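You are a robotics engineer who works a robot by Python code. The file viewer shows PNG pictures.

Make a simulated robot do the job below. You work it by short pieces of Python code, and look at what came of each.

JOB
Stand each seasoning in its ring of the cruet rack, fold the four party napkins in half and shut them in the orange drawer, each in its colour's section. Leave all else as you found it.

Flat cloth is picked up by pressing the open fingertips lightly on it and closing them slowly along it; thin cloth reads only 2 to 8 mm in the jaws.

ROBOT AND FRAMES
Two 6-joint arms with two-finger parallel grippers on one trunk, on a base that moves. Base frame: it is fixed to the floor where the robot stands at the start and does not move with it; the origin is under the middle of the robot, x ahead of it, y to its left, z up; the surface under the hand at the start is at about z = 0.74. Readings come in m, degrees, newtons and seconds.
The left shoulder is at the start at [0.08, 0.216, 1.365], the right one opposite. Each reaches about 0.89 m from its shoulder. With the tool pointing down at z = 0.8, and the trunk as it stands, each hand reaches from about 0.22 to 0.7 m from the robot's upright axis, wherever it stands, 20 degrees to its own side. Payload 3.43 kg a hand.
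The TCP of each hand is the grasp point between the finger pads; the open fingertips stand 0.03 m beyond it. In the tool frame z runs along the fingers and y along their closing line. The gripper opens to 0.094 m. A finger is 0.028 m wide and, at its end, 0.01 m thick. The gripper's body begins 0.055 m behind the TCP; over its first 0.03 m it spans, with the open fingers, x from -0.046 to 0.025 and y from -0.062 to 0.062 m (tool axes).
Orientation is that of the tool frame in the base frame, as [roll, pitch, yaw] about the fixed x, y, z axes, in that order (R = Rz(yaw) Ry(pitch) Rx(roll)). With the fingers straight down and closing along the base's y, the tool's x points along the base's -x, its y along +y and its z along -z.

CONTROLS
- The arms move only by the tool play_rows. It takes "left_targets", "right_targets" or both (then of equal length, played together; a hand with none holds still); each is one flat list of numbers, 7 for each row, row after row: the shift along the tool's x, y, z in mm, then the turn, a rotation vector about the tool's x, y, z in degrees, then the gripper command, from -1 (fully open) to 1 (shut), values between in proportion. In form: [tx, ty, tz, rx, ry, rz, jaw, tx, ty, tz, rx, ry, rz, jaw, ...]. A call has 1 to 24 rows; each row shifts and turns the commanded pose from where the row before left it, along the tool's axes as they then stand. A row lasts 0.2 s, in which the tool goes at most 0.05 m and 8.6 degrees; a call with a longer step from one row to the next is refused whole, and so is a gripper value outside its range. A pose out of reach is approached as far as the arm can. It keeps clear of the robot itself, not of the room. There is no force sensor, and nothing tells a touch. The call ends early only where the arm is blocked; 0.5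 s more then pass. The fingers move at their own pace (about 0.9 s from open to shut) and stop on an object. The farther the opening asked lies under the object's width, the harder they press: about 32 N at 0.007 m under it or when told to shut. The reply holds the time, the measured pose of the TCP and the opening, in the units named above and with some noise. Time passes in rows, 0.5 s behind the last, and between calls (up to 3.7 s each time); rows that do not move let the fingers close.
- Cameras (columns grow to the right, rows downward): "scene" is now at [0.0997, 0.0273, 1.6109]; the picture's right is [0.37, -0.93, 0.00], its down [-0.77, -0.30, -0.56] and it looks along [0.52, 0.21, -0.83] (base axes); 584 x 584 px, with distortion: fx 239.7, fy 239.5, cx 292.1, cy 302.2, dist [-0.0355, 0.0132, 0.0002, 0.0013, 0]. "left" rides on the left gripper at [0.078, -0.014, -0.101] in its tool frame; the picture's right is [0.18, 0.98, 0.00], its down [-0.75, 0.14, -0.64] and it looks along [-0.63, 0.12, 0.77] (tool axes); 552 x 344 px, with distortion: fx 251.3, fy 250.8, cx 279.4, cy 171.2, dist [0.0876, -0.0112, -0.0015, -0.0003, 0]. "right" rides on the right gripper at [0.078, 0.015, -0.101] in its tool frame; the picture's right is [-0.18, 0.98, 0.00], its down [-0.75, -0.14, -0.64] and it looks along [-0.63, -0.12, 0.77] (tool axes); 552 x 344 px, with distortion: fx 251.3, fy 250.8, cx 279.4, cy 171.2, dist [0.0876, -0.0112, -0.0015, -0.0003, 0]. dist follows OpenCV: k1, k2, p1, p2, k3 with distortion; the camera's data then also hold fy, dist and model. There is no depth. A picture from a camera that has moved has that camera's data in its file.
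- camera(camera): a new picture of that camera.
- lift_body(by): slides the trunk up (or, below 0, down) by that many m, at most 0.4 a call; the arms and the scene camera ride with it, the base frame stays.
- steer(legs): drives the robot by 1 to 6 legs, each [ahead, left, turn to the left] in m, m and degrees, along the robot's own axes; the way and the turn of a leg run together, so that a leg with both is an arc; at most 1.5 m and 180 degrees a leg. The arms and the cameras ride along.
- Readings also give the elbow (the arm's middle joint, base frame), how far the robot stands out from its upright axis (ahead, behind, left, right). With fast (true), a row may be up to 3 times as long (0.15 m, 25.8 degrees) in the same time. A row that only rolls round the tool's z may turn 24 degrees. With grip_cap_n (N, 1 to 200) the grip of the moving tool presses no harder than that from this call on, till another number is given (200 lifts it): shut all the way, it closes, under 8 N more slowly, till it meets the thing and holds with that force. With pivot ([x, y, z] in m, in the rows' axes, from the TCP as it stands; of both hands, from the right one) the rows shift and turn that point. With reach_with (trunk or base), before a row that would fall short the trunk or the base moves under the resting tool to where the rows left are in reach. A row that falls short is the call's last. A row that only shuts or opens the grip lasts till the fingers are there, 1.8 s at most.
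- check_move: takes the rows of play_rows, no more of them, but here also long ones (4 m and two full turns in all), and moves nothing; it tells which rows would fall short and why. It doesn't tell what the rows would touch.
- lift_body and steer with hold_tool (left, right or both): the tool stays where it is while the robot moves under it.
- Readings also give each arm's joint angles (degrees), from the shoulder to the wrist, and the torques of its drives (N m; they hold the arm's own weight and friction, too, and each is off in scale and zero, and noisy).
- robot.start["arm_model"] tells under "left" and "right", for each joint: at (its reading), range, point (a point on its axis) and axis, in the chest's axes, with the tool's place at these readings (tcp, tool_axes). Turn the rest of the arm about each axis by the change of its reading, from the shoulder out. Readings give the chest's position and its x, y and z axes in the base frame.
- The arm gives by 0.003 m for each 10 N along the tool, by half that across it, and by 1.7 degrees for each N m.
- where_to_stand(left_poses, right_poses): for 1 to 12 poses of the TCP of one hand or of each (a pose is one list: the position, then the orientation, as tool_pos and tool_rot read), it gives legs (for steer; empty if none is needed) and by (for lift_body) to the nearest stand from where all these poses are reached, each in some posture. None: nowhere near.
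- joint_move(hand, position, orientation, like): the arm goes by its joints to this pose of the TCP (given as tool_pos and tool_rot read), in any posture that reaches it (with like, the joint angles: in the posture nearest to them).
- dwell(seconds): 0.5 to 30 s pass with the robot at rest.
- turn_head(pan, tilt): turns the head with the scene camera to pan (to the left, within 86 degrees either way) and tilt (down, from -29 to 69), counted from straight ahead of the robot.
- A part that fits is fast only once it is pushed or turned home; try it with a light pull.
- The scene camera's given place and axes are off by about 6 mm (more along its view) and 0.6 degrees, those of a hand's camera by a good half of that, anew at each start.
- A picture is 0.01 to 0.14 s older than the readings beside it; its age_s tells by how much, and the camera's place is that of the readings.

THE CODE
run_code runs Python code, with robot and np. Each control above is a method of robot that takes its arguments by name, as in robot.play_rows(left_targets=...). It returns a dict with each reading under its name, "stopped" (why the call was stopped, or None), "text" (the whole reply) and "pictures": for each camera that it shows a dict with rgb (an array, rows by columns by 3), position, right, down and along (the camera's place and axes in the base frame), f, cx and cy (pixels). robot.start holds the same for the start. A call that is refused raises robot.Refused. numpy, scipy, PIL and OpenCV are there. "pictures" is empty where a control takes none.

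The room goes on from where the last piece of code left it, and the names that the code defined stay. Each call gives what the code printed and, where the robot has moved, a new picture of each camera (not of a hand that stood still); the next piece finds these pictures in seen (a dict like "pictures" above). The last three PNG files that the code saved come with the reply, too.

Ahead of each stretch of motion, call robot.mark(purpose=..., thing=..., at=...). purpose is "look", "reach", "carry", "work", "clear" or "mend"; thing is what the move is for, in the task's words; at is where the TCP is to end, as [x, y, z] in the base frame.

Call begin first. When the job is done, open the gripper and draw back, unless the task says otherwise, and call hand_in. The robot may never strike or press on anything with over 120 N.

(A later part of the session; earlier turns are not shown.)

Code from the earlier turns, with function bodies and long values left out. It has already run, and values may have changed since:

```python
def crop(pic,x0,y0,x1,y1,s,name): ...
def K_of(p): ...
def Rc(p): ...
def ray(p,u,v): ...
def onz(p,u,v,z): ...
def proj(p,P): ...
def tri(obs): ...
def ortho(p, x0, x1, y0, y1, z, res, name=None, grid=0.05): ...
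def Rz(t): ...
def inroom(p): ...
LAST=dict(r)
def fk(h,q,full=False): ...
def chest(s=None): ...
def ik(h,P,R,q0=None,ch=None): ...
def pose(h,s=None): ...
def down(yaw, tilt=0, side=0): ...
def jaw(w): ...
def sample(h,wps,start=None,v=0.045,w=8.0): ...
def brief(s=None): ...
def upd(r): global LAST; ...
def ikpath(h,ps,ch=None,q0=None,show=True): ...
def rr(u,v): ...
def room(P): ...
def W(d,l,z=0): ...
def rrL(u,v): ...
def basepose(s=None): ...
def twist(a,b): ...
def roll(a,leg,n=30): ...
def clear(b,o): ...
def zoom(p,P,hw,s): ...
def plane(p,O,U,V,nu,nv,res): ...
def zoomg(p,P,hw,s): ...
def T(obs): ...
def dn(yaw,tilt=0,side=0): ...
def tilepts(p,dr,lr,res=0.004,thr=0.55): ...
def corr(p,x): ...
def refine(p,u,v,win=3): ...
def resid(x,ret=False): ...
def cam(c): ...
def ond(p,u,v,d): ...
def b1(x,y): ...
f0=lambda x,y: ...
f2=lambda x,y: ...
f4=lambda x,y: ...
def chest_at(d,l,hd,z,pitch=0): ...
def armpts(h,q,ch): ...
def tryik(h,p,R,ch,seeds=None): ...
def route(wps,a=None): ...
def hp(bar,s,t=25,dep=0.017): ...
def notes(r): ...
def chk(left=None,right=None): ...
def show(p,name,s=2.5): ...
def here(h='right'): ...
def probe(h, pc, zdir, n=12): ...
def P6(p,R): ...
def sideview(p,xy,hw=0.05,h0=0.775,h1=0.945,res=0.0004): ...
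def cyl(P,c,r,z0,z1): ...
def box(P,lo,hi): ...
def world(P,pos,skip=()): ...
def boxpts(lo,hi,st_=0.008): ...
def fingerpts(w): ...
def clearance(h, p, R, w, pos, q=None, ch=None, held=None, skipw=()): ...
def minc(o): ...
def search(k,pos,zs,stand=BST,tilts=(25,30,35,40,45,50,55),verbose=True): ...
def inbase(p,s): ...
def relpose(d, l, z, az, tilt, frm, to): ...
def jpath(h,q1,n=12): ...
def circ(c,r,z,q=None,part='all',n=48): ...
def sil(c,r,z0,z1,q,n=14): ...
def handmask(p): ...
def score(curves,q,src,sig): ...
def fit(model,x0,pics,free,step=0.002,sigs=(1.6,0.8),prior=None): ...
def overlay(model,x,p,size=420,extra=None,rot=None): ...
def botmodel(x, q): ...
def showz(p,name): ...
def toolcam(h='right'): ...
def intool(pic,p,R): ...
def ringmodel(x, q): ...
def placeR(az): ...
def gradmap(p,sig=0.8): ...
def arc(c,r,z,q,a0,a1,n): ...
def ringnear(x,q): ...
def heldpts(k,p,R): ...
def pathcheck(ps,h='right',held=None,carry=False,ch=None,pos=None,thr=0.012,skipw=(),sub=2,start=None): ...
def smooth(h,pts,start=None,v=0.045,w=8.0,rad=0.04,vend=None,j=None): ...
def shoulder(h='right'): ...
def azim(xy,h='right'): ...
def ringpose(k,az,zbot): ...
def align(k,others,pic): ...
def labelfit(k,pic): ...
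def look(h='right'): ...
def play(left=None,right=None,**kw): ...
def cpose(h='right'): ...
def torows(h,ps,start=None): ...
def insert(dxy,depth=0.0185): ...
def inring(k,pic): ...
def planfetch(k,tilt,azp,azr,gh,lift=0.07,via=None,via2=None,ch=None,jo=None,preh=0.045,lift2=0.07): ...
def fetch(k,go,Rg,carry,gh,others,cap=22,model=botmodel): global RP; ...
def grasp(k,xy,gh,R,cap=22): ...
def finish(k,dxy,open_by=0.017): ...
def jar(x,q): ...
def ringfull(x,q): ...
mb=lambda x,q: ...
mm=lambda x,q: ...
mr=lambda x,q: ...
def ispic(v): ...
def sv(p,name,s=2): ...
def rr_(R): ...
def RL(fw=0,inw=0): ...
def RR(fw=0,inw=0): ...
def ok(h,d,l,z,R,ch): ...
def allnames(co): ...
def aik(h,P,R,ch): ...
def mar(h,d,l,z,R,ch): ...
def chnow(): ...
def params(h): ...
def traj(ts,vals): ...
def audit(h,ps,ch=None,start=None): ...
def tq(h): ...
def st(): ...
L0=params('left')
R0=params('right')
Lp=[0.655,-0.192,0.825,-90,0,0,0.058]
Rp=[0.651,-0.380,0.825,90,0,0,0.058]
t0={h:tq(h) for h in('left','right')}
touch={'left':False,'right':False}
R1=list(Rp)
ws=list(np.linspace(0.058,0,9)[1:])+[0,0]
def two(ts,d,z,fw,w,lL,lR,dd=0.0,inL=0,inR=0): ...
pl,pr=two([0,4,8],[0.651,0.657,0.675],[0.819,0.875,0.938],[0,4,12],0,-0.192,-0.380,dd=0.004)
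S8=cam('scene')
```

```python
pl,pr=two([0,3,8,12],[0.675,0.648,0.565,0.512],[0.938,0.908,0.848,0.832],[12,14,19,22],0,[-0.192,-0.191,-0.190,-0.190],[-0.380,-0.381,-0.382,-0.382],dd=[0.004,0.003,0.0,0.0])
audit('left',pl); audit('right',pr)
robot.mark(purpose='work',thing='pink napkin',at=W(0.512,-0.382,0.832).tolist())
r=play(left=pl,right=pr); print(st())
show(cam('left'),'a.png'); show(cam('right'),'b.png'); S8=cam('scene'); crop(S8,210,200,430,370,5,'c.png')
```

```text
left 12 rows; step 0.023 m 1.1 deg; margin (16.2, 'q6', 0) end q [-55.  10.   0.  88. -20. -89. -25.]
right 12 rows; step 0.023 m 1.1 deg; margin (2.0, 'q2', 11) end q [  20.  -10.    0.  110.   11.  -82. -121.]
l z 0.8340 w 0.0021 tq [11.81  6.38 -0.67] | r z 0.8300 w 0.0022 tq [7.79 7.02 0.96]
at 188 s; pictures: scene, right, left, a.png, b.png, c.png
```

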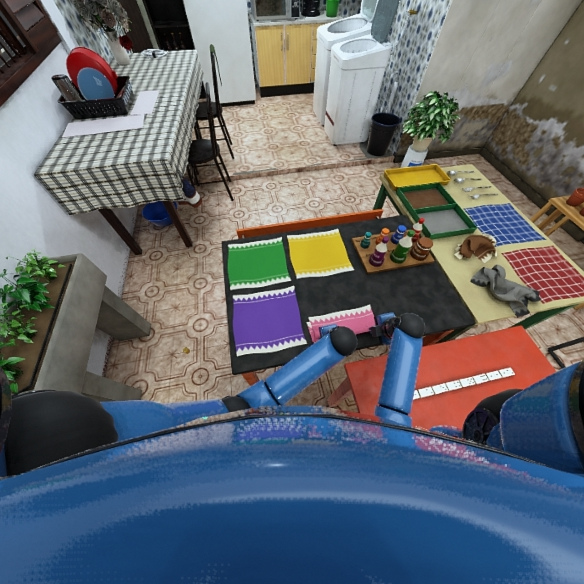

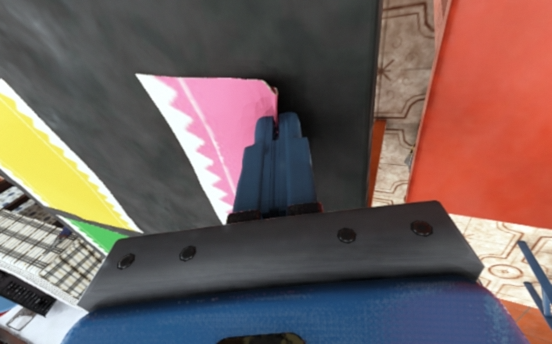

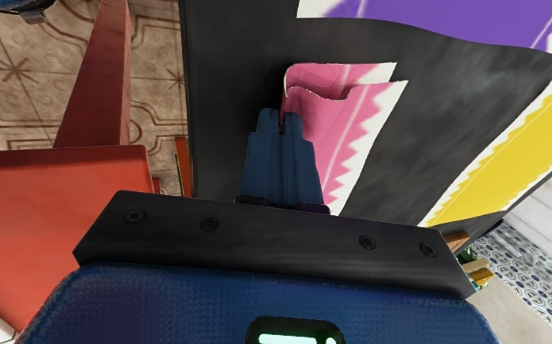

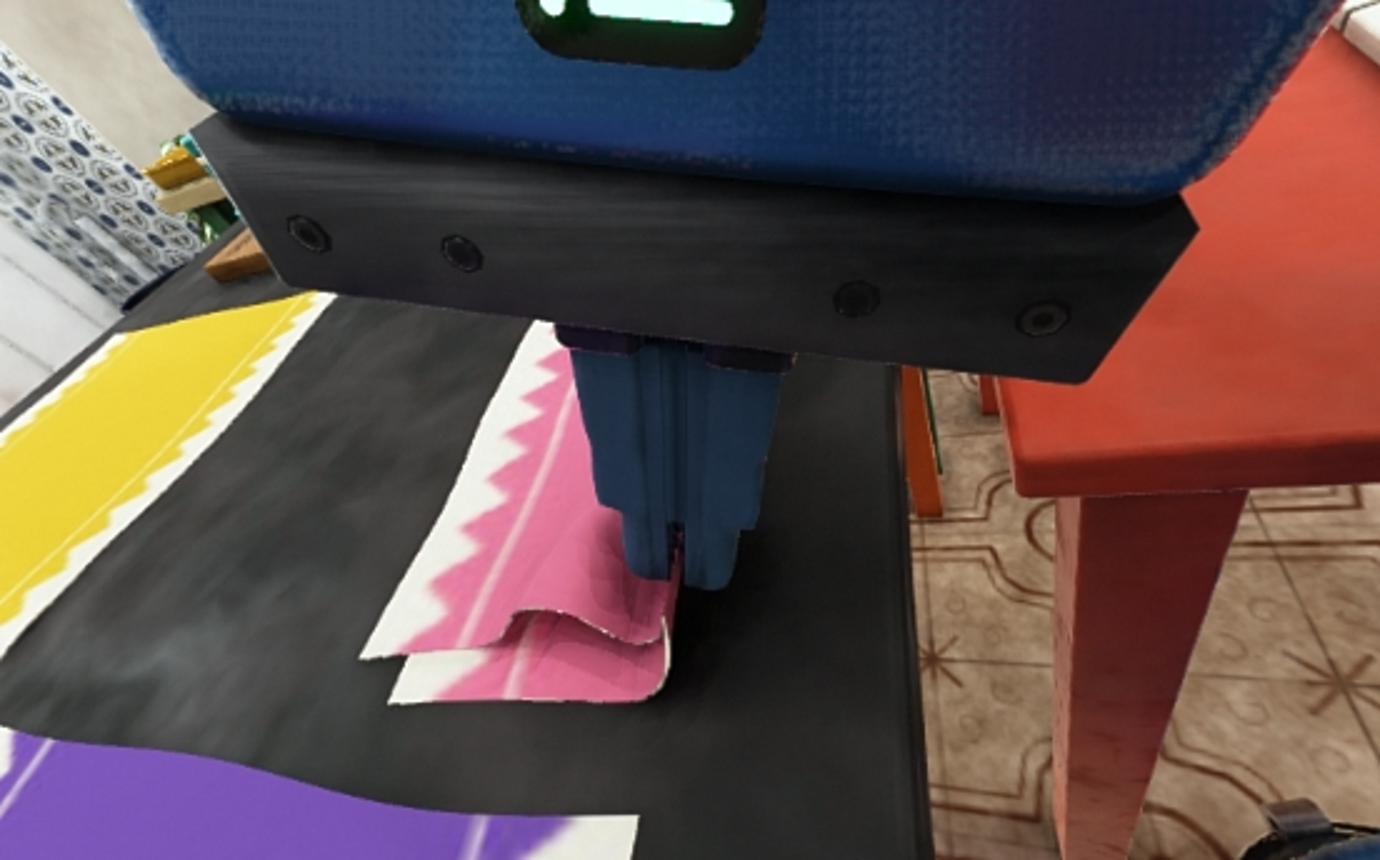

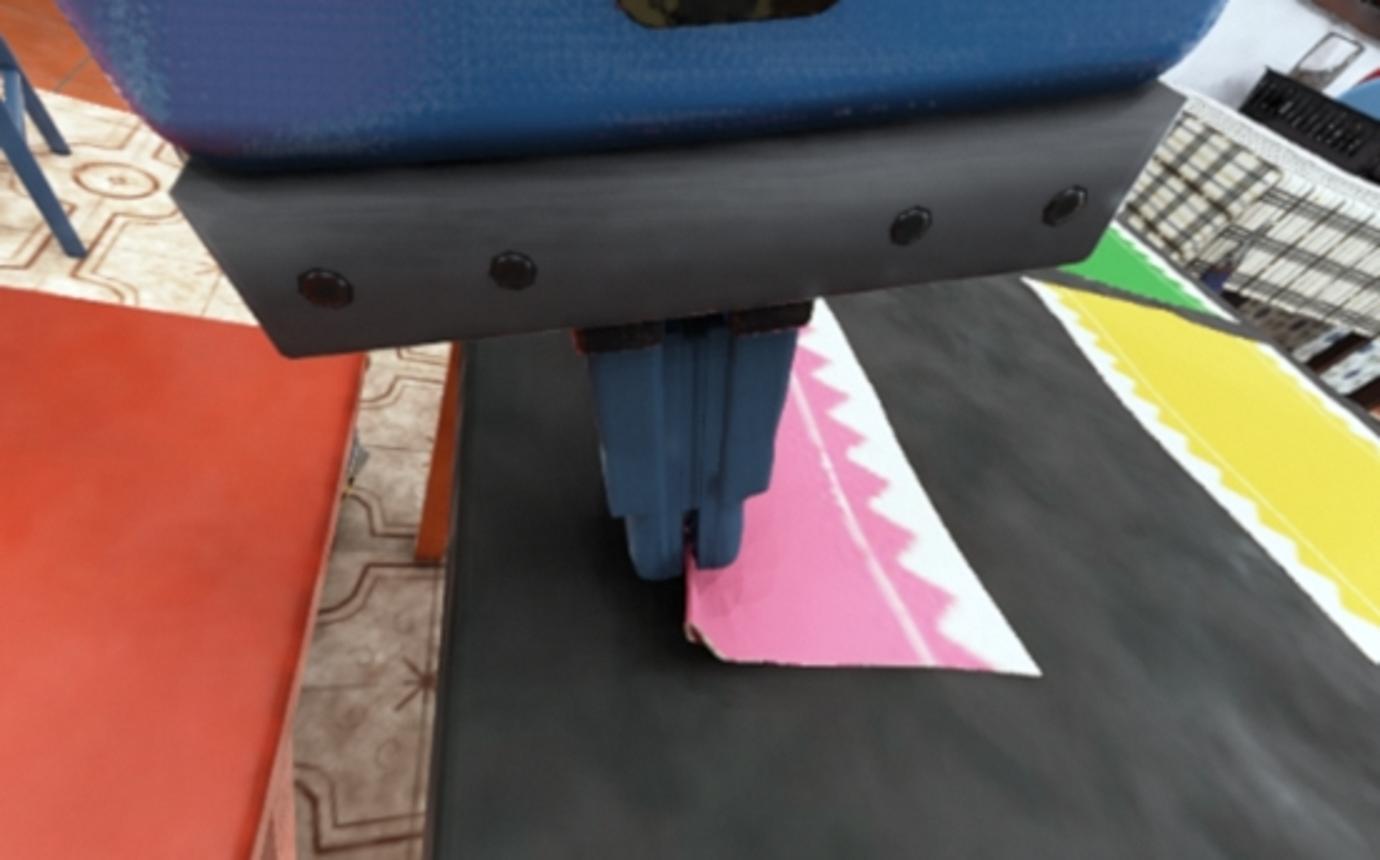

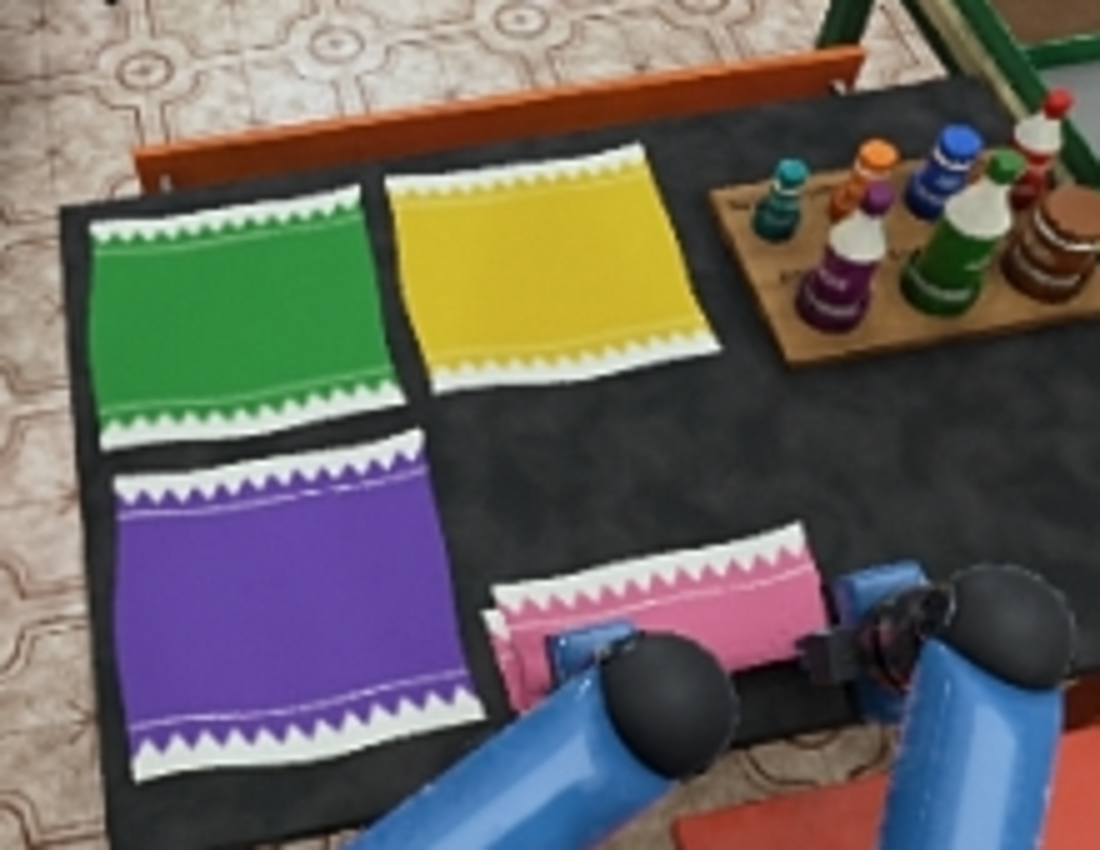

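```python
pl,pr=two([0,1,4,7],[0.512,0.512,0.497,0.492],[0.832,0.832,0.846,0.88],[22,22,14,6],[0,0.03,0.034,0.05],-0.190,-0.382)
audit('left',pl); audit('right',pr)
robot.mark(purpose='clear',thing='pink napkin',at=W(0.492,-0.382,0.88).tolist())
r=play(left=pl,right=pr); print(st())
show(cam('left'),'a.png'); show(cam('right'),'b.png'); S8=cam('scene'); ortho(inroom(S8),0.42,1.12,-0.6,0.2,0.793,0.0008,'c.png',0.05);
```

```text
left 7 rows; step 0.014 m 3.3 deg; margin (9.9, 'q6', 6) end q [ -51.   13.    0.   94.   -5. -105.  -29.]
right 7 rows; step 0.014 m 3.3 deg; margin (2.0, 'q2', 0) end q [  17.   -3.    0.  115.    3. -106. -117.]
l z 0.8808 w 0.0498 tq [14.38  6.47  0.1 ] | r z 0.8794 w 0.0497 tq [8.69 5.9  0.3 ]
at 191 s; pictures: scene, right, left, a.png, b.png, c.png
```

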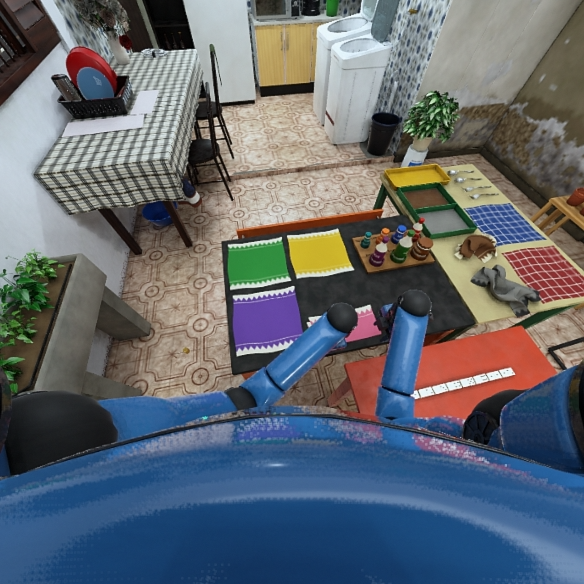

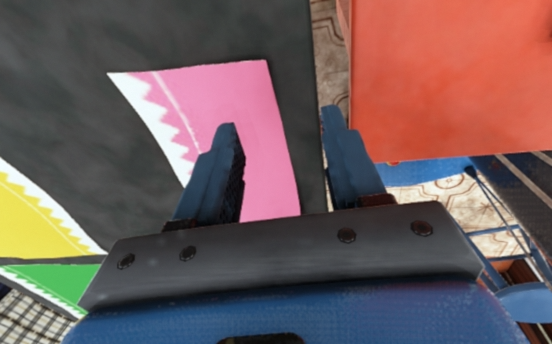

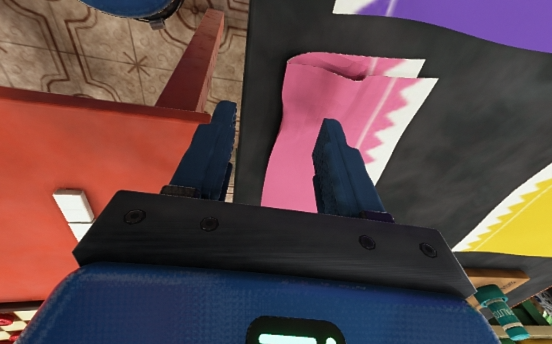

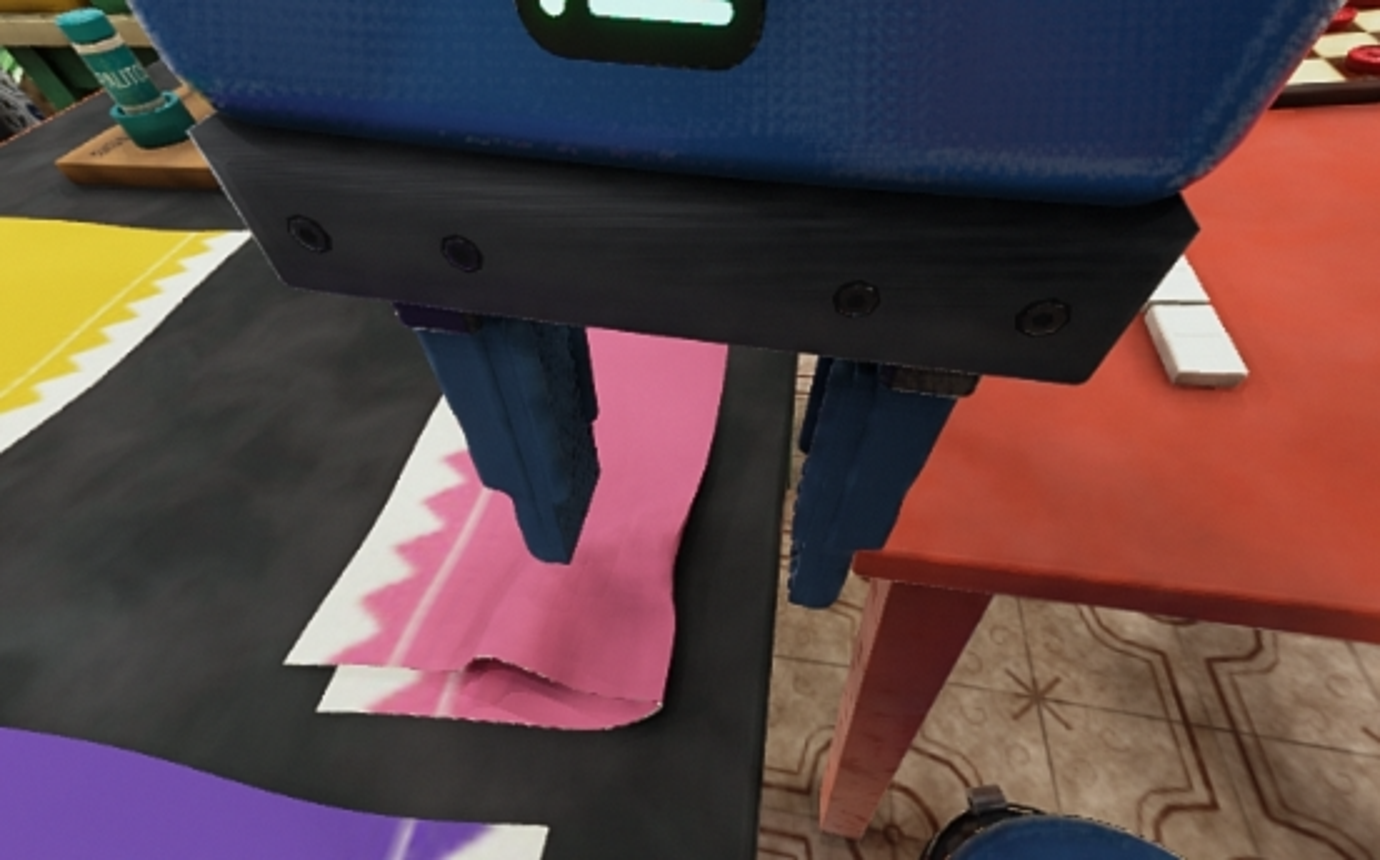

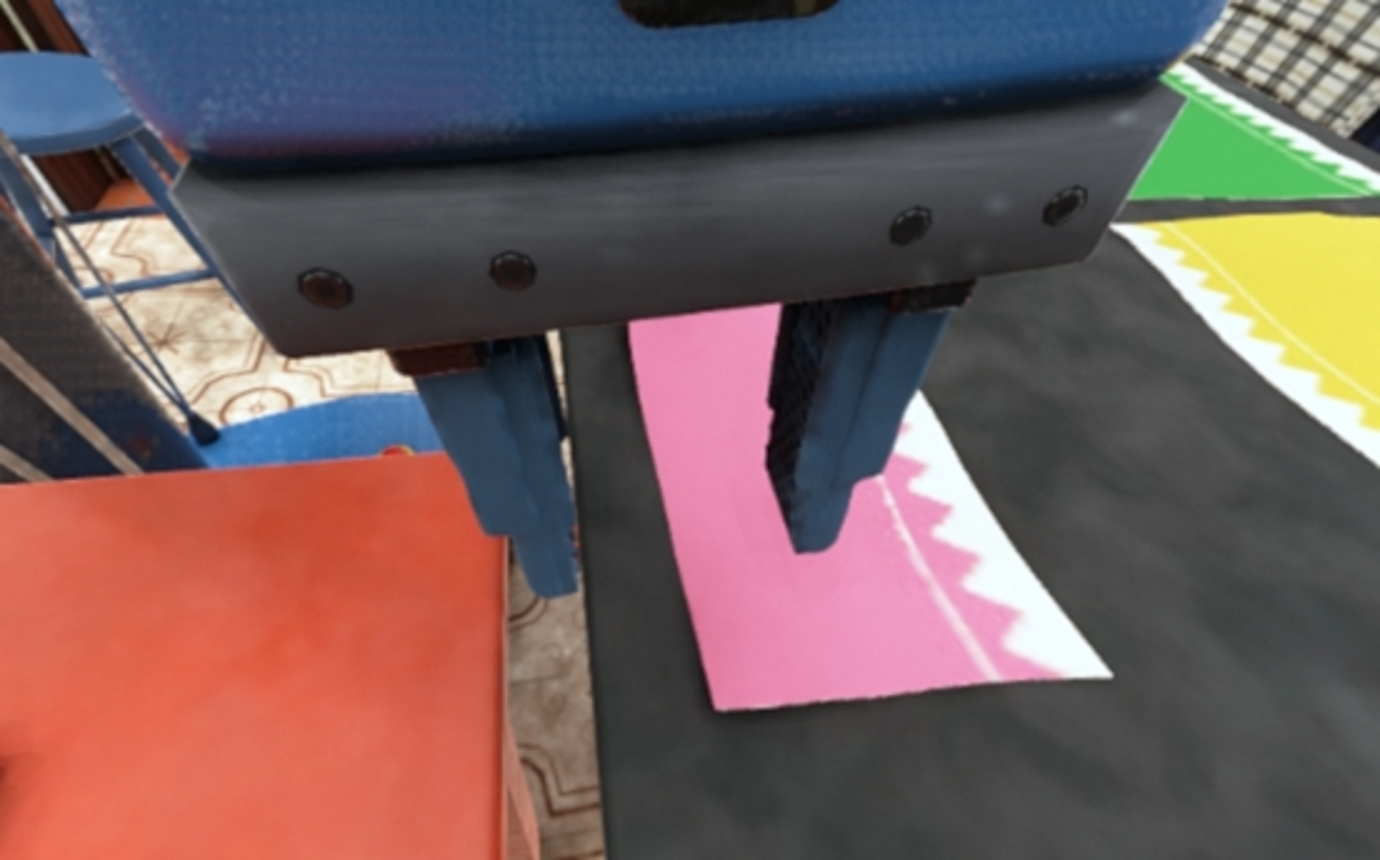

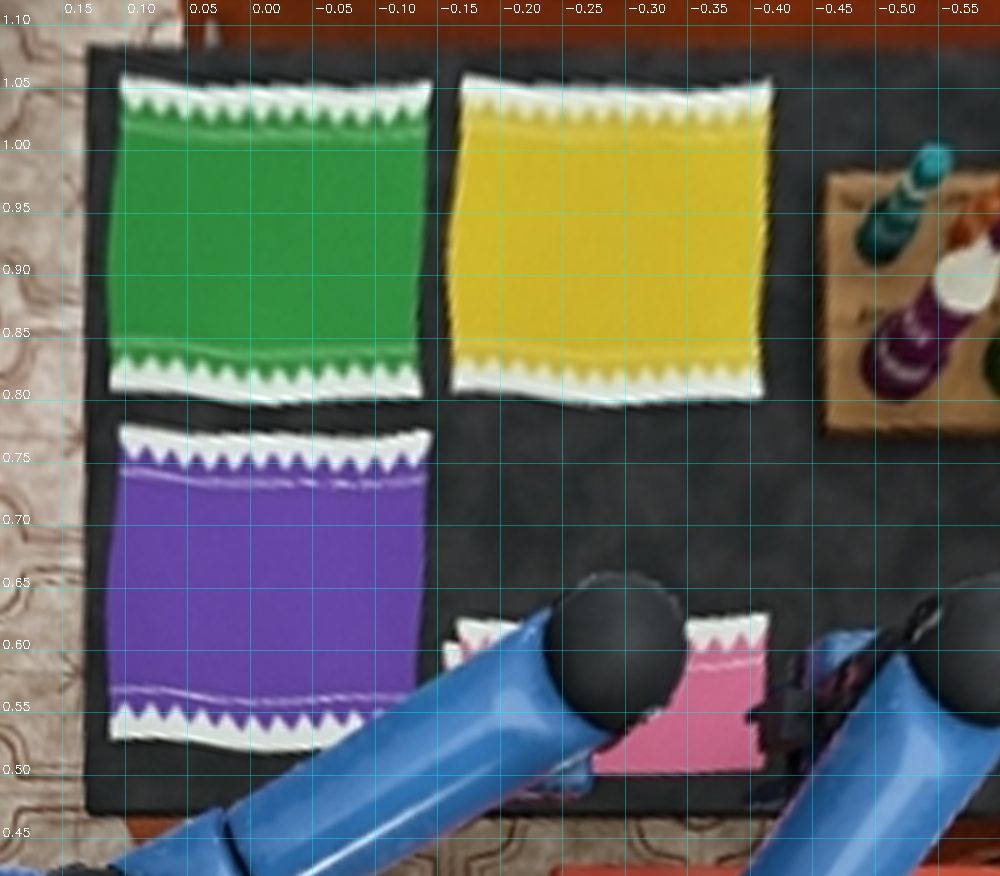

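```python
pl,pr=two([0,5,9,12],[0.492,0.60,0.659,0.659],[0.88,0.872,0.845,0.8195],[6,2,0,0],[0.05,0.056,0.058,0.058],[-0.190,-0.02,0.080,0.080],[-0.382,-0.21,-0.106,-0.106],dd=[0,0.002,0.004,0.004])
audit('left',pl); audit('right',pr)
robot.mark(purpose='reach',thing='purple napkin',at=W(0.659,-0.106,0.8195).tolist())
r=play(left=pl,right=pr); print(st())
HL2=cam('left'); HR2=cam('right'); show(HL2,'a.png'); show(HR2,'b.png'); S8=cam('scene'); ortho(inroom(S8),0.42,1.12,-0.6,0.2,0.793,0.0008,'c.png',0.05);
print(room(pose('left')[0]),room(pose('right')[0]))
```

```text
left 12 rows; step 0.046 m 0.9 deg; margin (7.7, 'q6', 3) end q [ -5.   8.   0.  91.   0. -99. -74.]
right 12 rows; step 0.045 m 0.9 deg; margin (8.0, 'q6', 2) end q [-26.  22.   0.  71.  -0. -93. -76.]
l z 0.8204 w 0.0581 tq [12.49  6.08  0.49] | r z 0.8221 w 0.0575 tq [14.8   4.86  0.41]
[0.6629 0.0773 0.8204] [ 0.6592 -0.1066  0.8221]
at 194 s; pictures: scene, right, left, a.png, b.png, c.png
```

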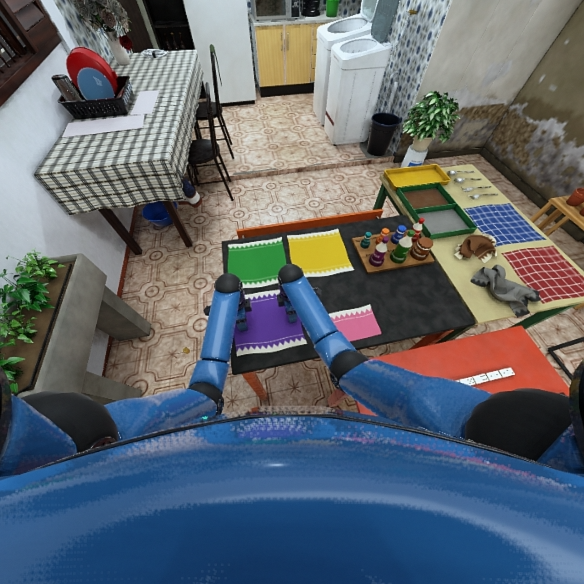

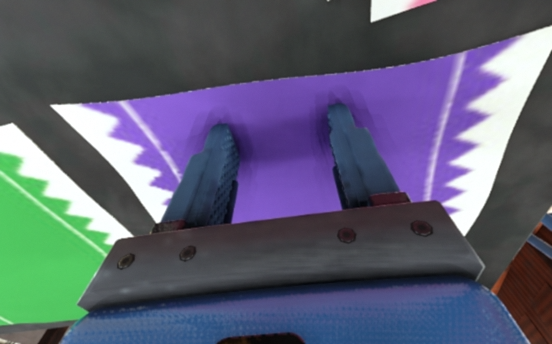

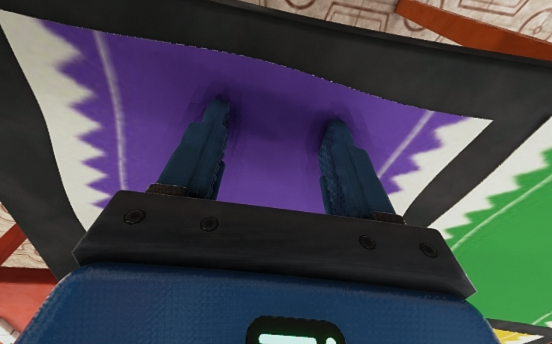

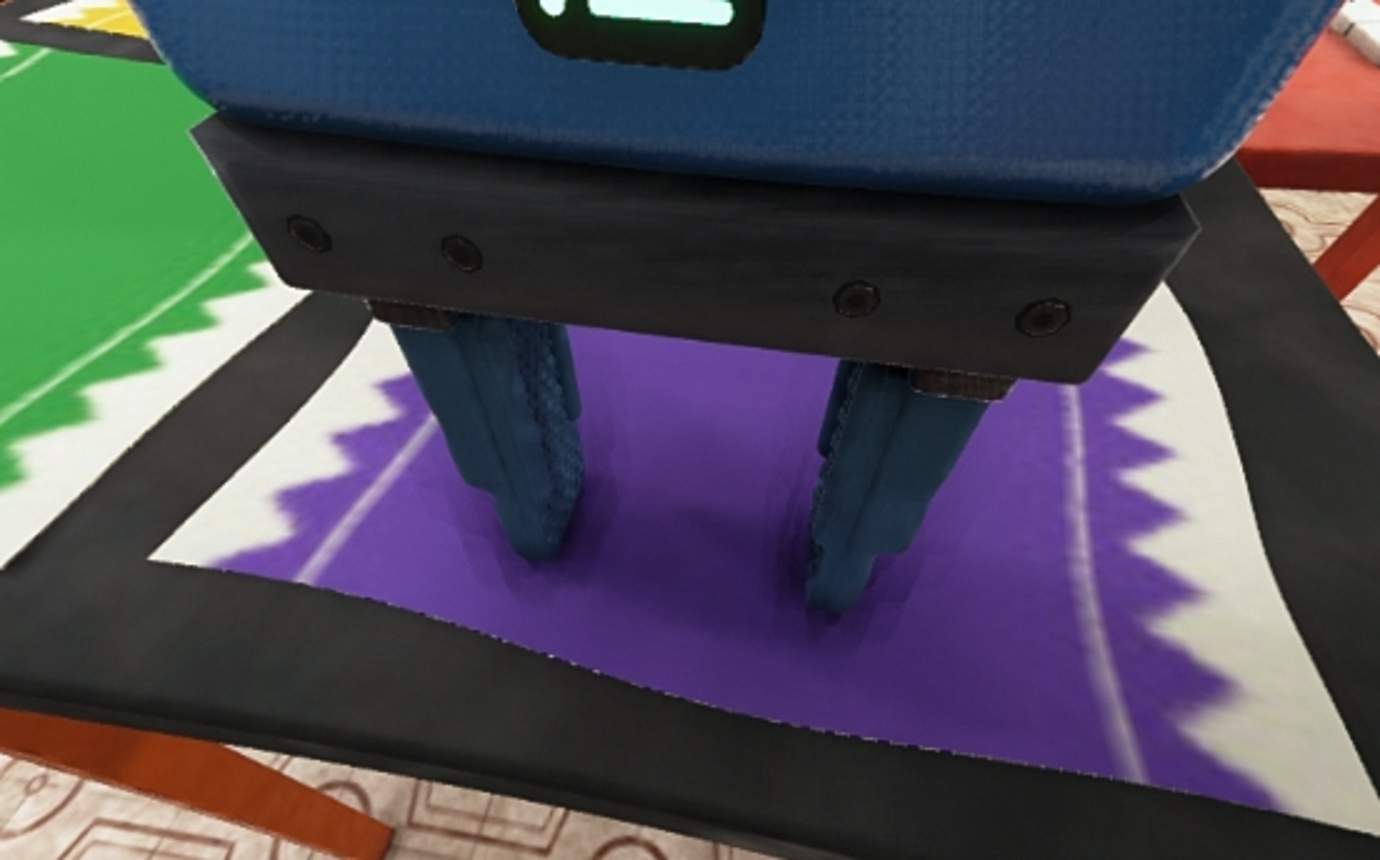

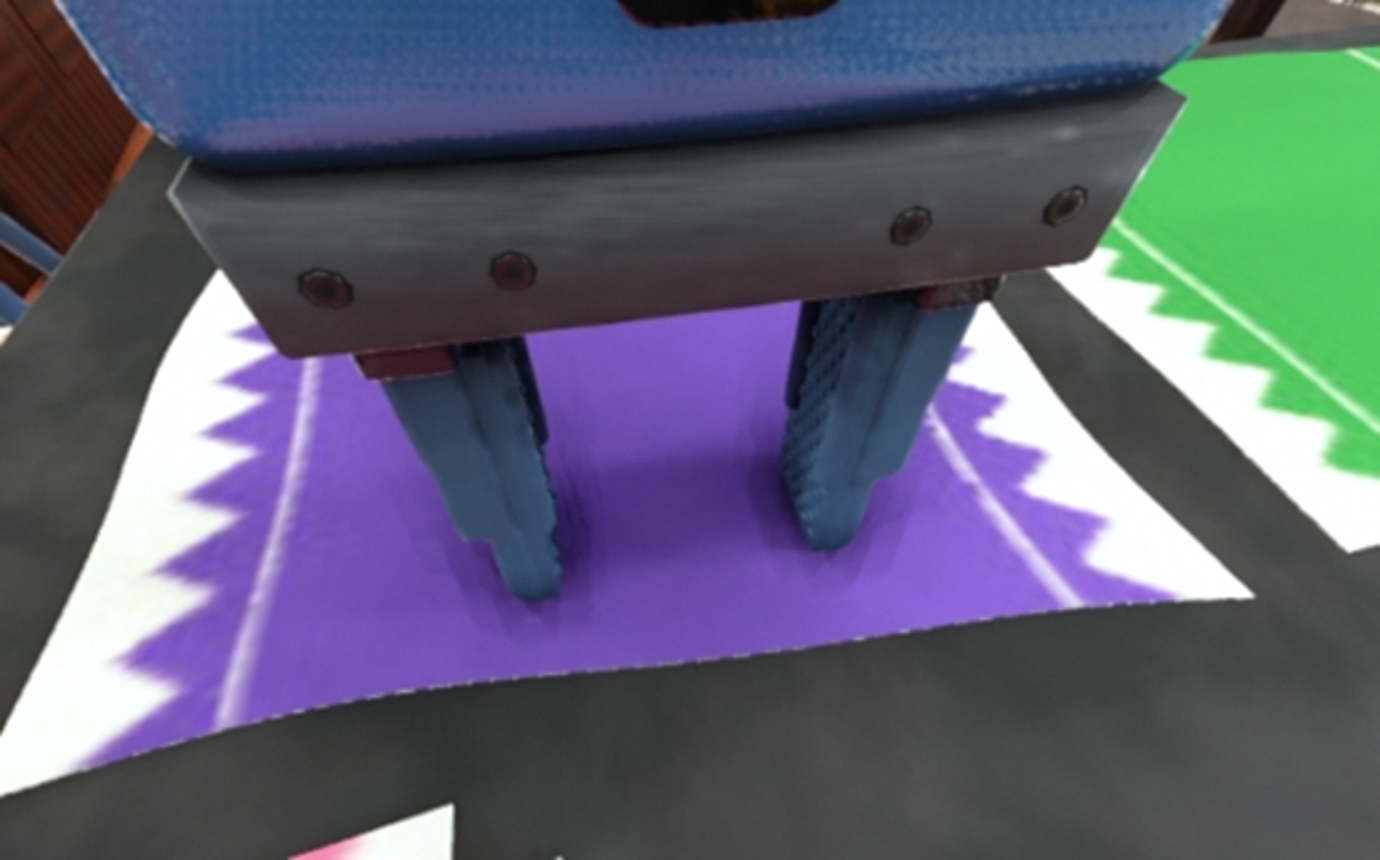

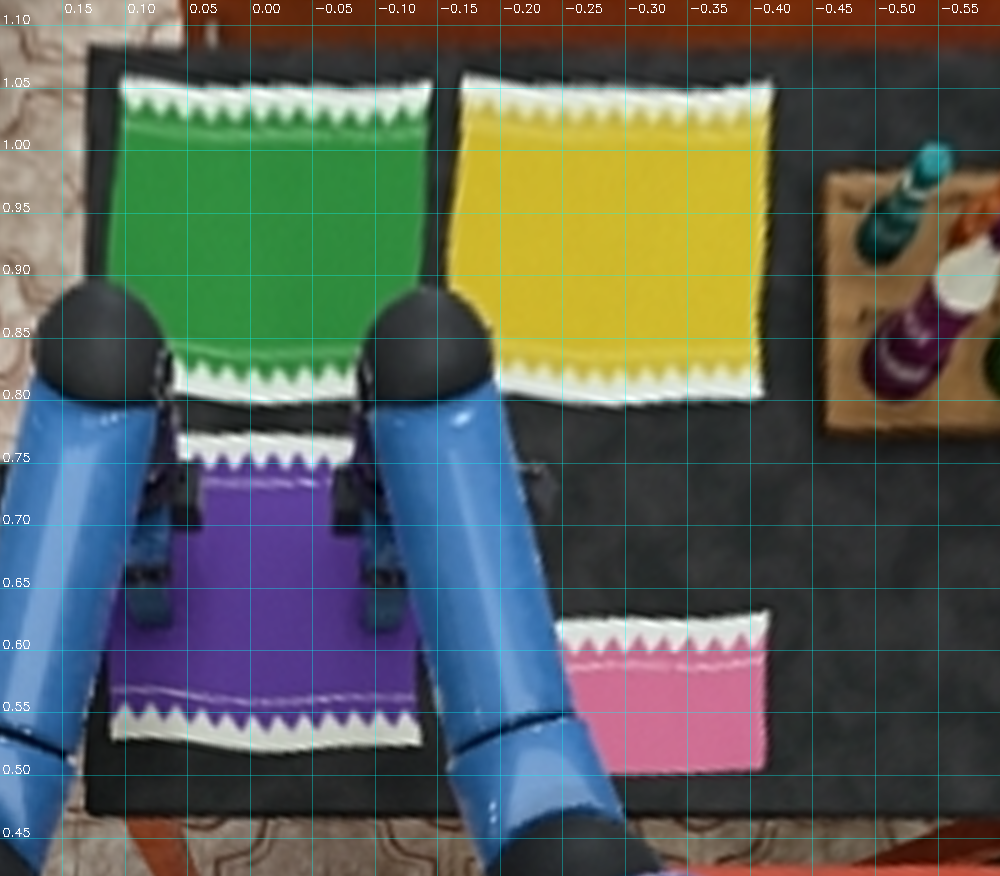

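```python
def pinch2(zL,zR,w0=0.058,n=8):
    a=params('left'); b=params('right'); ws=list(np.linspace(w0,0,n+1))+[0,0]
    out=[]
    for x_,zt in ((a,zL),(b,zR)):
        zs=[zt+0.0006-0.0006*i/(len(ws)-1)+(0.0002 if i%2 else 0) for i in range(len(ws))]
        out.append([(W(x_[0],x_[1],z_),dn(*x_[3:6]),float(jaw(w_))) for z_,w_ in zip(zs,ws)])
    t_=LAST['t']; r=play(left=out[0],right=out[1]); print('pinch %.1fs'%(LAST['t']-t_),st()); return r
robot.mark(purpose='work',thing='purple napkin',at=W(0.659,-0.106,0.819).tolist())
pinch2(0.818,0.8195)
HL3=cam('left'); HR3=cam('right'); show(HL3,'a.png'); show(HR3,'b.png')
pl,pr=two([0,4,8,11,16,20],[0.659,0.664,0.678,0.652,0.57,0.517],[0.819,0.875,0.933,0.908,0.848,0.832],[0,5,14,15,16,16],0,[0.08,0.08,0.081,0.082,0.082,0.082],[-0.106,-0.106,-0.107,-0.108,-0.108,-0.108],dd=[0.004,0.004,0.004,0.003,0,0])
audit('left',pl); audit('right',pr)
```

```text
pinch 11.4s l z 0.8234 w 0.0046 tq [9.66 3.73 0.67] | r z 0.8221 w 0.0000 tq [14.4   4.55 -0.04]
left 20 rows; step 0.023 m 2.8 deg; margin (-3.4, 'q2', 19) end q [-18. -21.   0. 121.  -8. -86. -60.]
right 20 rows; step 0.023 m 2.8 deg; margin (3.4, 'q2', 19) end q [-35.  -8.   0. 110.  -6. -87. -67.]
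at 205 s; pictures: scene, right, left, a.png, b.png
```

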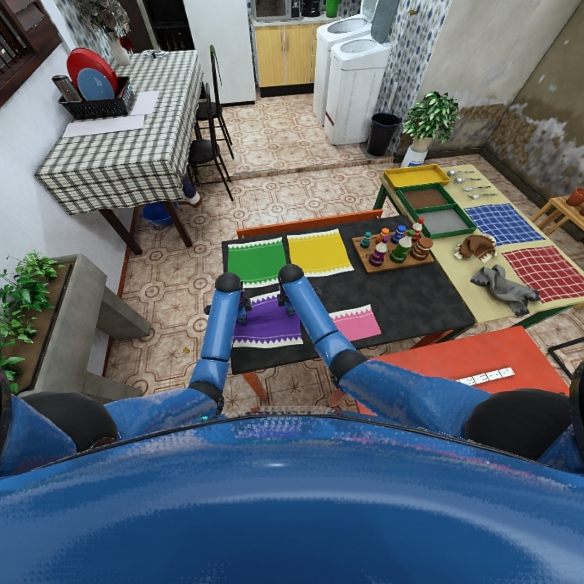

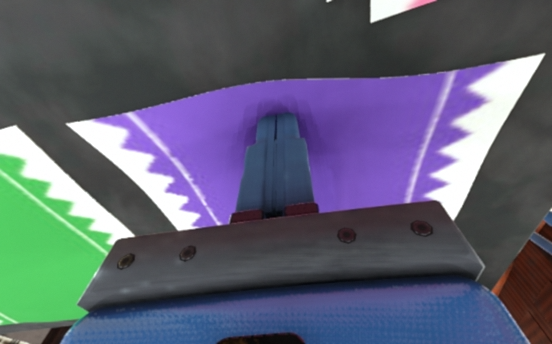

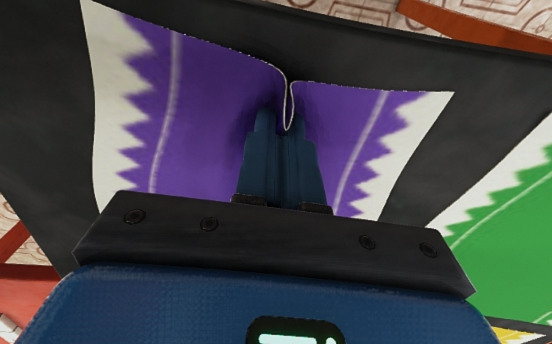

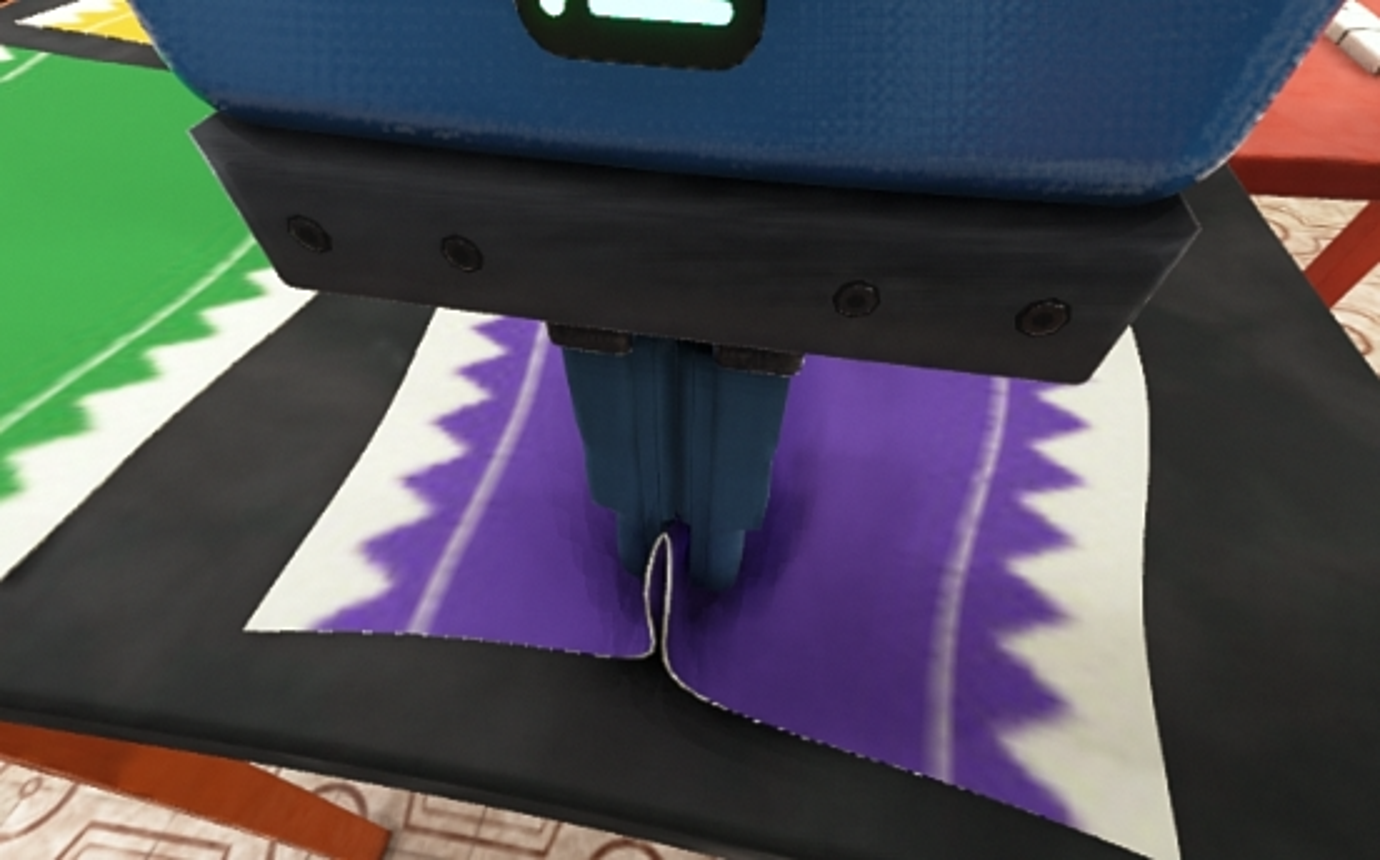

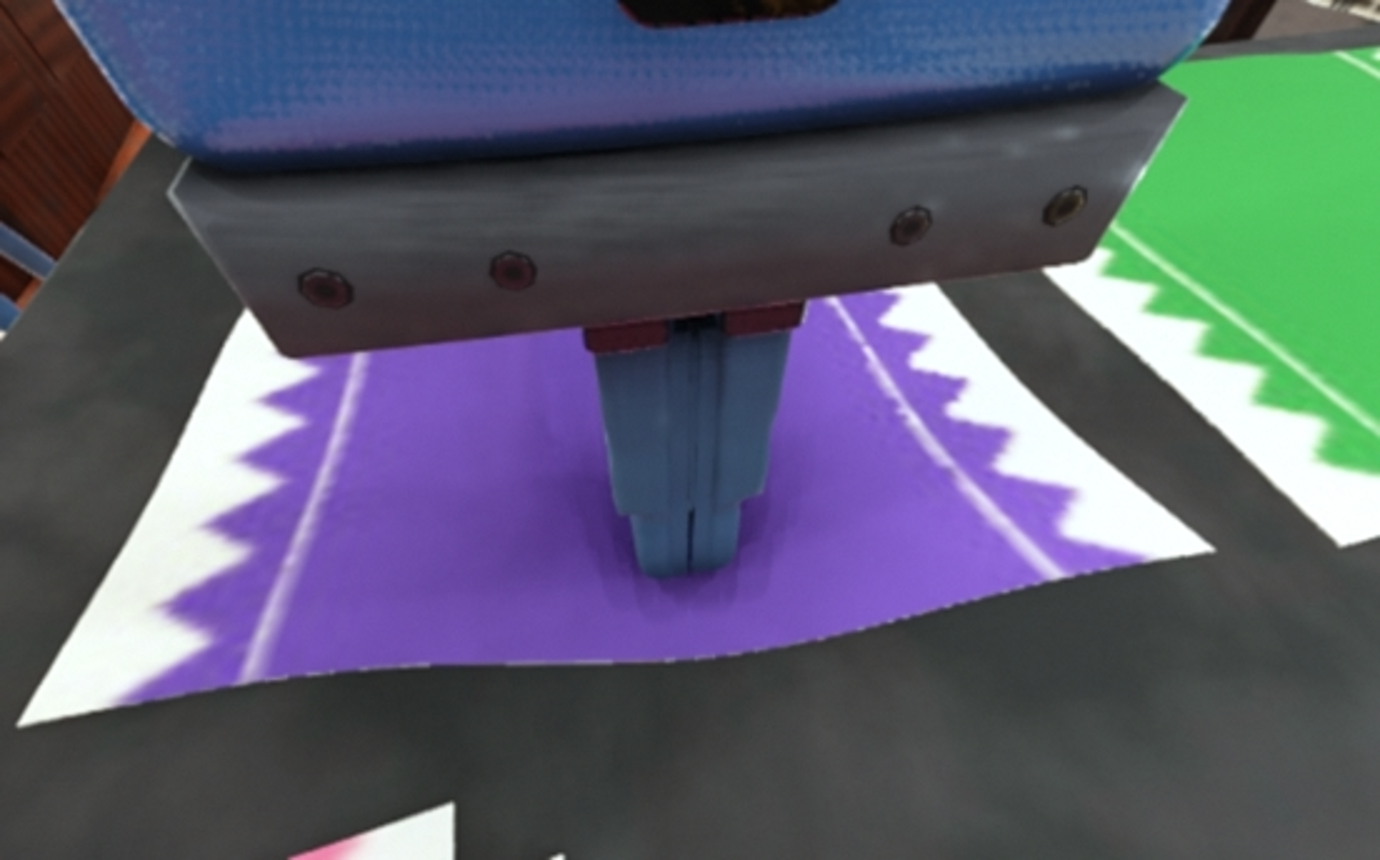

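```python
z=0.792
c_=room(onz(HR3,*rr(1216,550),z)); d_=room(onz(HR3,*rr(17,726),z)); n_=room(onz(HR3,*rr(680,659),z))
print('R far',np.round(c_,4),'near',np.round(d_,4),'len',round(np.linalg.norm(c_-d_),4),'mid',np.round((c_+d_)/2,4),'edge',np.round(n_,3))
c_=room(onz(HR2,*rr(1256,597),z)); print('before: far',np.round(c_,4))
a_=room(onz(HL3,*rr(243,631),0.79)); b_=room(onz(HL3,*rr(1180,870),0.79)); print(a_,b_,room(pose('left')[0]),room(pose('right')[0]))
print(LAST['left_tool_rot'],LAST['right_tool_rot'])
S8=cam('scene'); ortho(inroom(S8),0.45,0.85,-0.25,0.2,0.793,0.0005,'c.png',0.05);
```

```text
R far [ 0.7772 -0.1333  0.792 ] near [ 0.5302 -0.1231  0.792 ] len 0.2472 mid [ 0.6537 -0.1282  0.792 ] edge [ 0.652 -0.137  0.792]
before: far [ 0.7771 -0.1452  0.792 ]
[0.7513 0.1134 0.79  ] [0.5681 0.1211 0.79  ] [0.6624 0.0757 0.8234] [ 0.6593 -0.1072  0.8221]
[-180.0, 0.0, 120.9] [-179.7, 0.2, -59.1]
at 205 s; pictures: c.png
```

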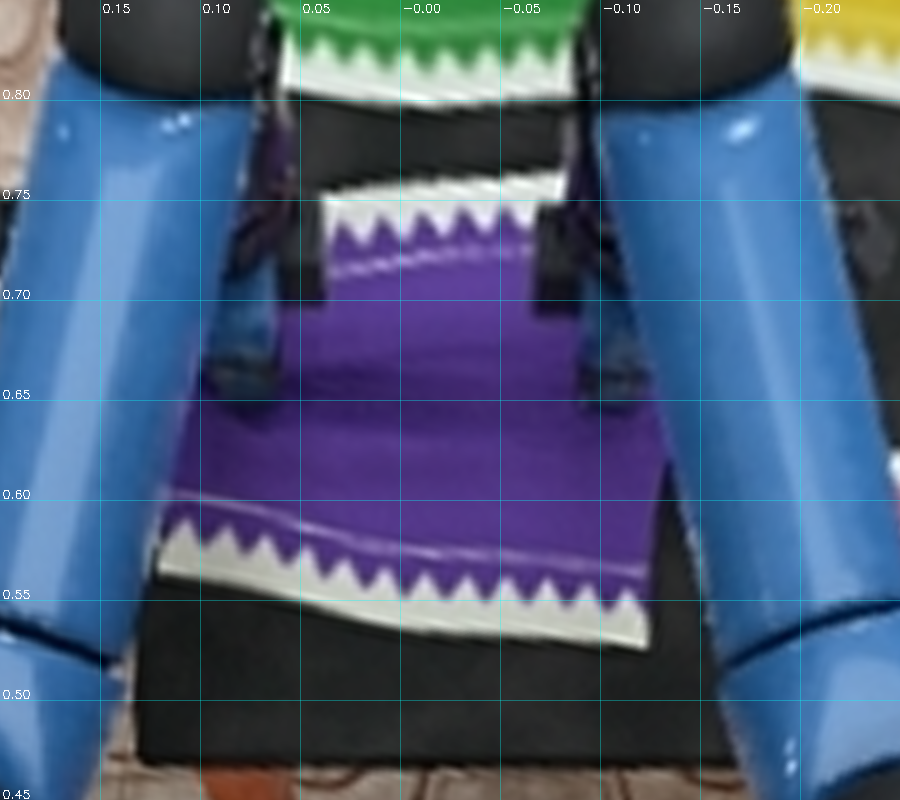

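```python
robot.mark(purpose='mend',thing='purple napkin',at=W(0.657,-0.104,0.818).tolist())
a_=params('left'); b_=params('right')
pl=traj([0,3,6],[[*a_,0],[*a_[:2],0.832,*a_[3:],0],[*a_[:2],0.836,*a_[3:],0]])
pr=traj([0,1,2,5,6],[[*b_,0],[0.659,-0.106,0.829,90,0,0,0.0],[0.658,-0.105,0.833,90,0,0,0.06],[0.657,-0.104,0.832,90,0,0,0.06],[0.657,-0.104,0.830,90,0,0,0.06]])
r=play(left=pl,right=pr); print(st())
pr=traj([0,2],[[0.657,-0.104,0.830,90,0,0,0.06],[0.657,-0.104,0.8185,90,0,0,0.06]])
pr+=[(W(0.657,-0.104,0.8185),dn(90),float(jaw(w_))) for w_ in (0.045,0.03,0.015,0.0)]
t_=LAST['t']; r=play(right=pr); print(LAST['t']-t_,st())
HL3=cam('left'); HR3=cam('right'); show(HL3,'a.png'); show(HR3,'b.png')
```

```text
l z 0.8361 w 0.0024 tq [12.11  6.92 -0.05] | r z 0.8293 w 0.0595 tq [16.62  6.12  0.09]
3.5999999999999943 l z 0.8361 w 0.0024 tq [12.45  6.71  0.03] | r z 0.8205 w 0.0020 tq [11.34  3.82 -0.72]
at 211 s; pictures: scene, left, a.png, b.png
```

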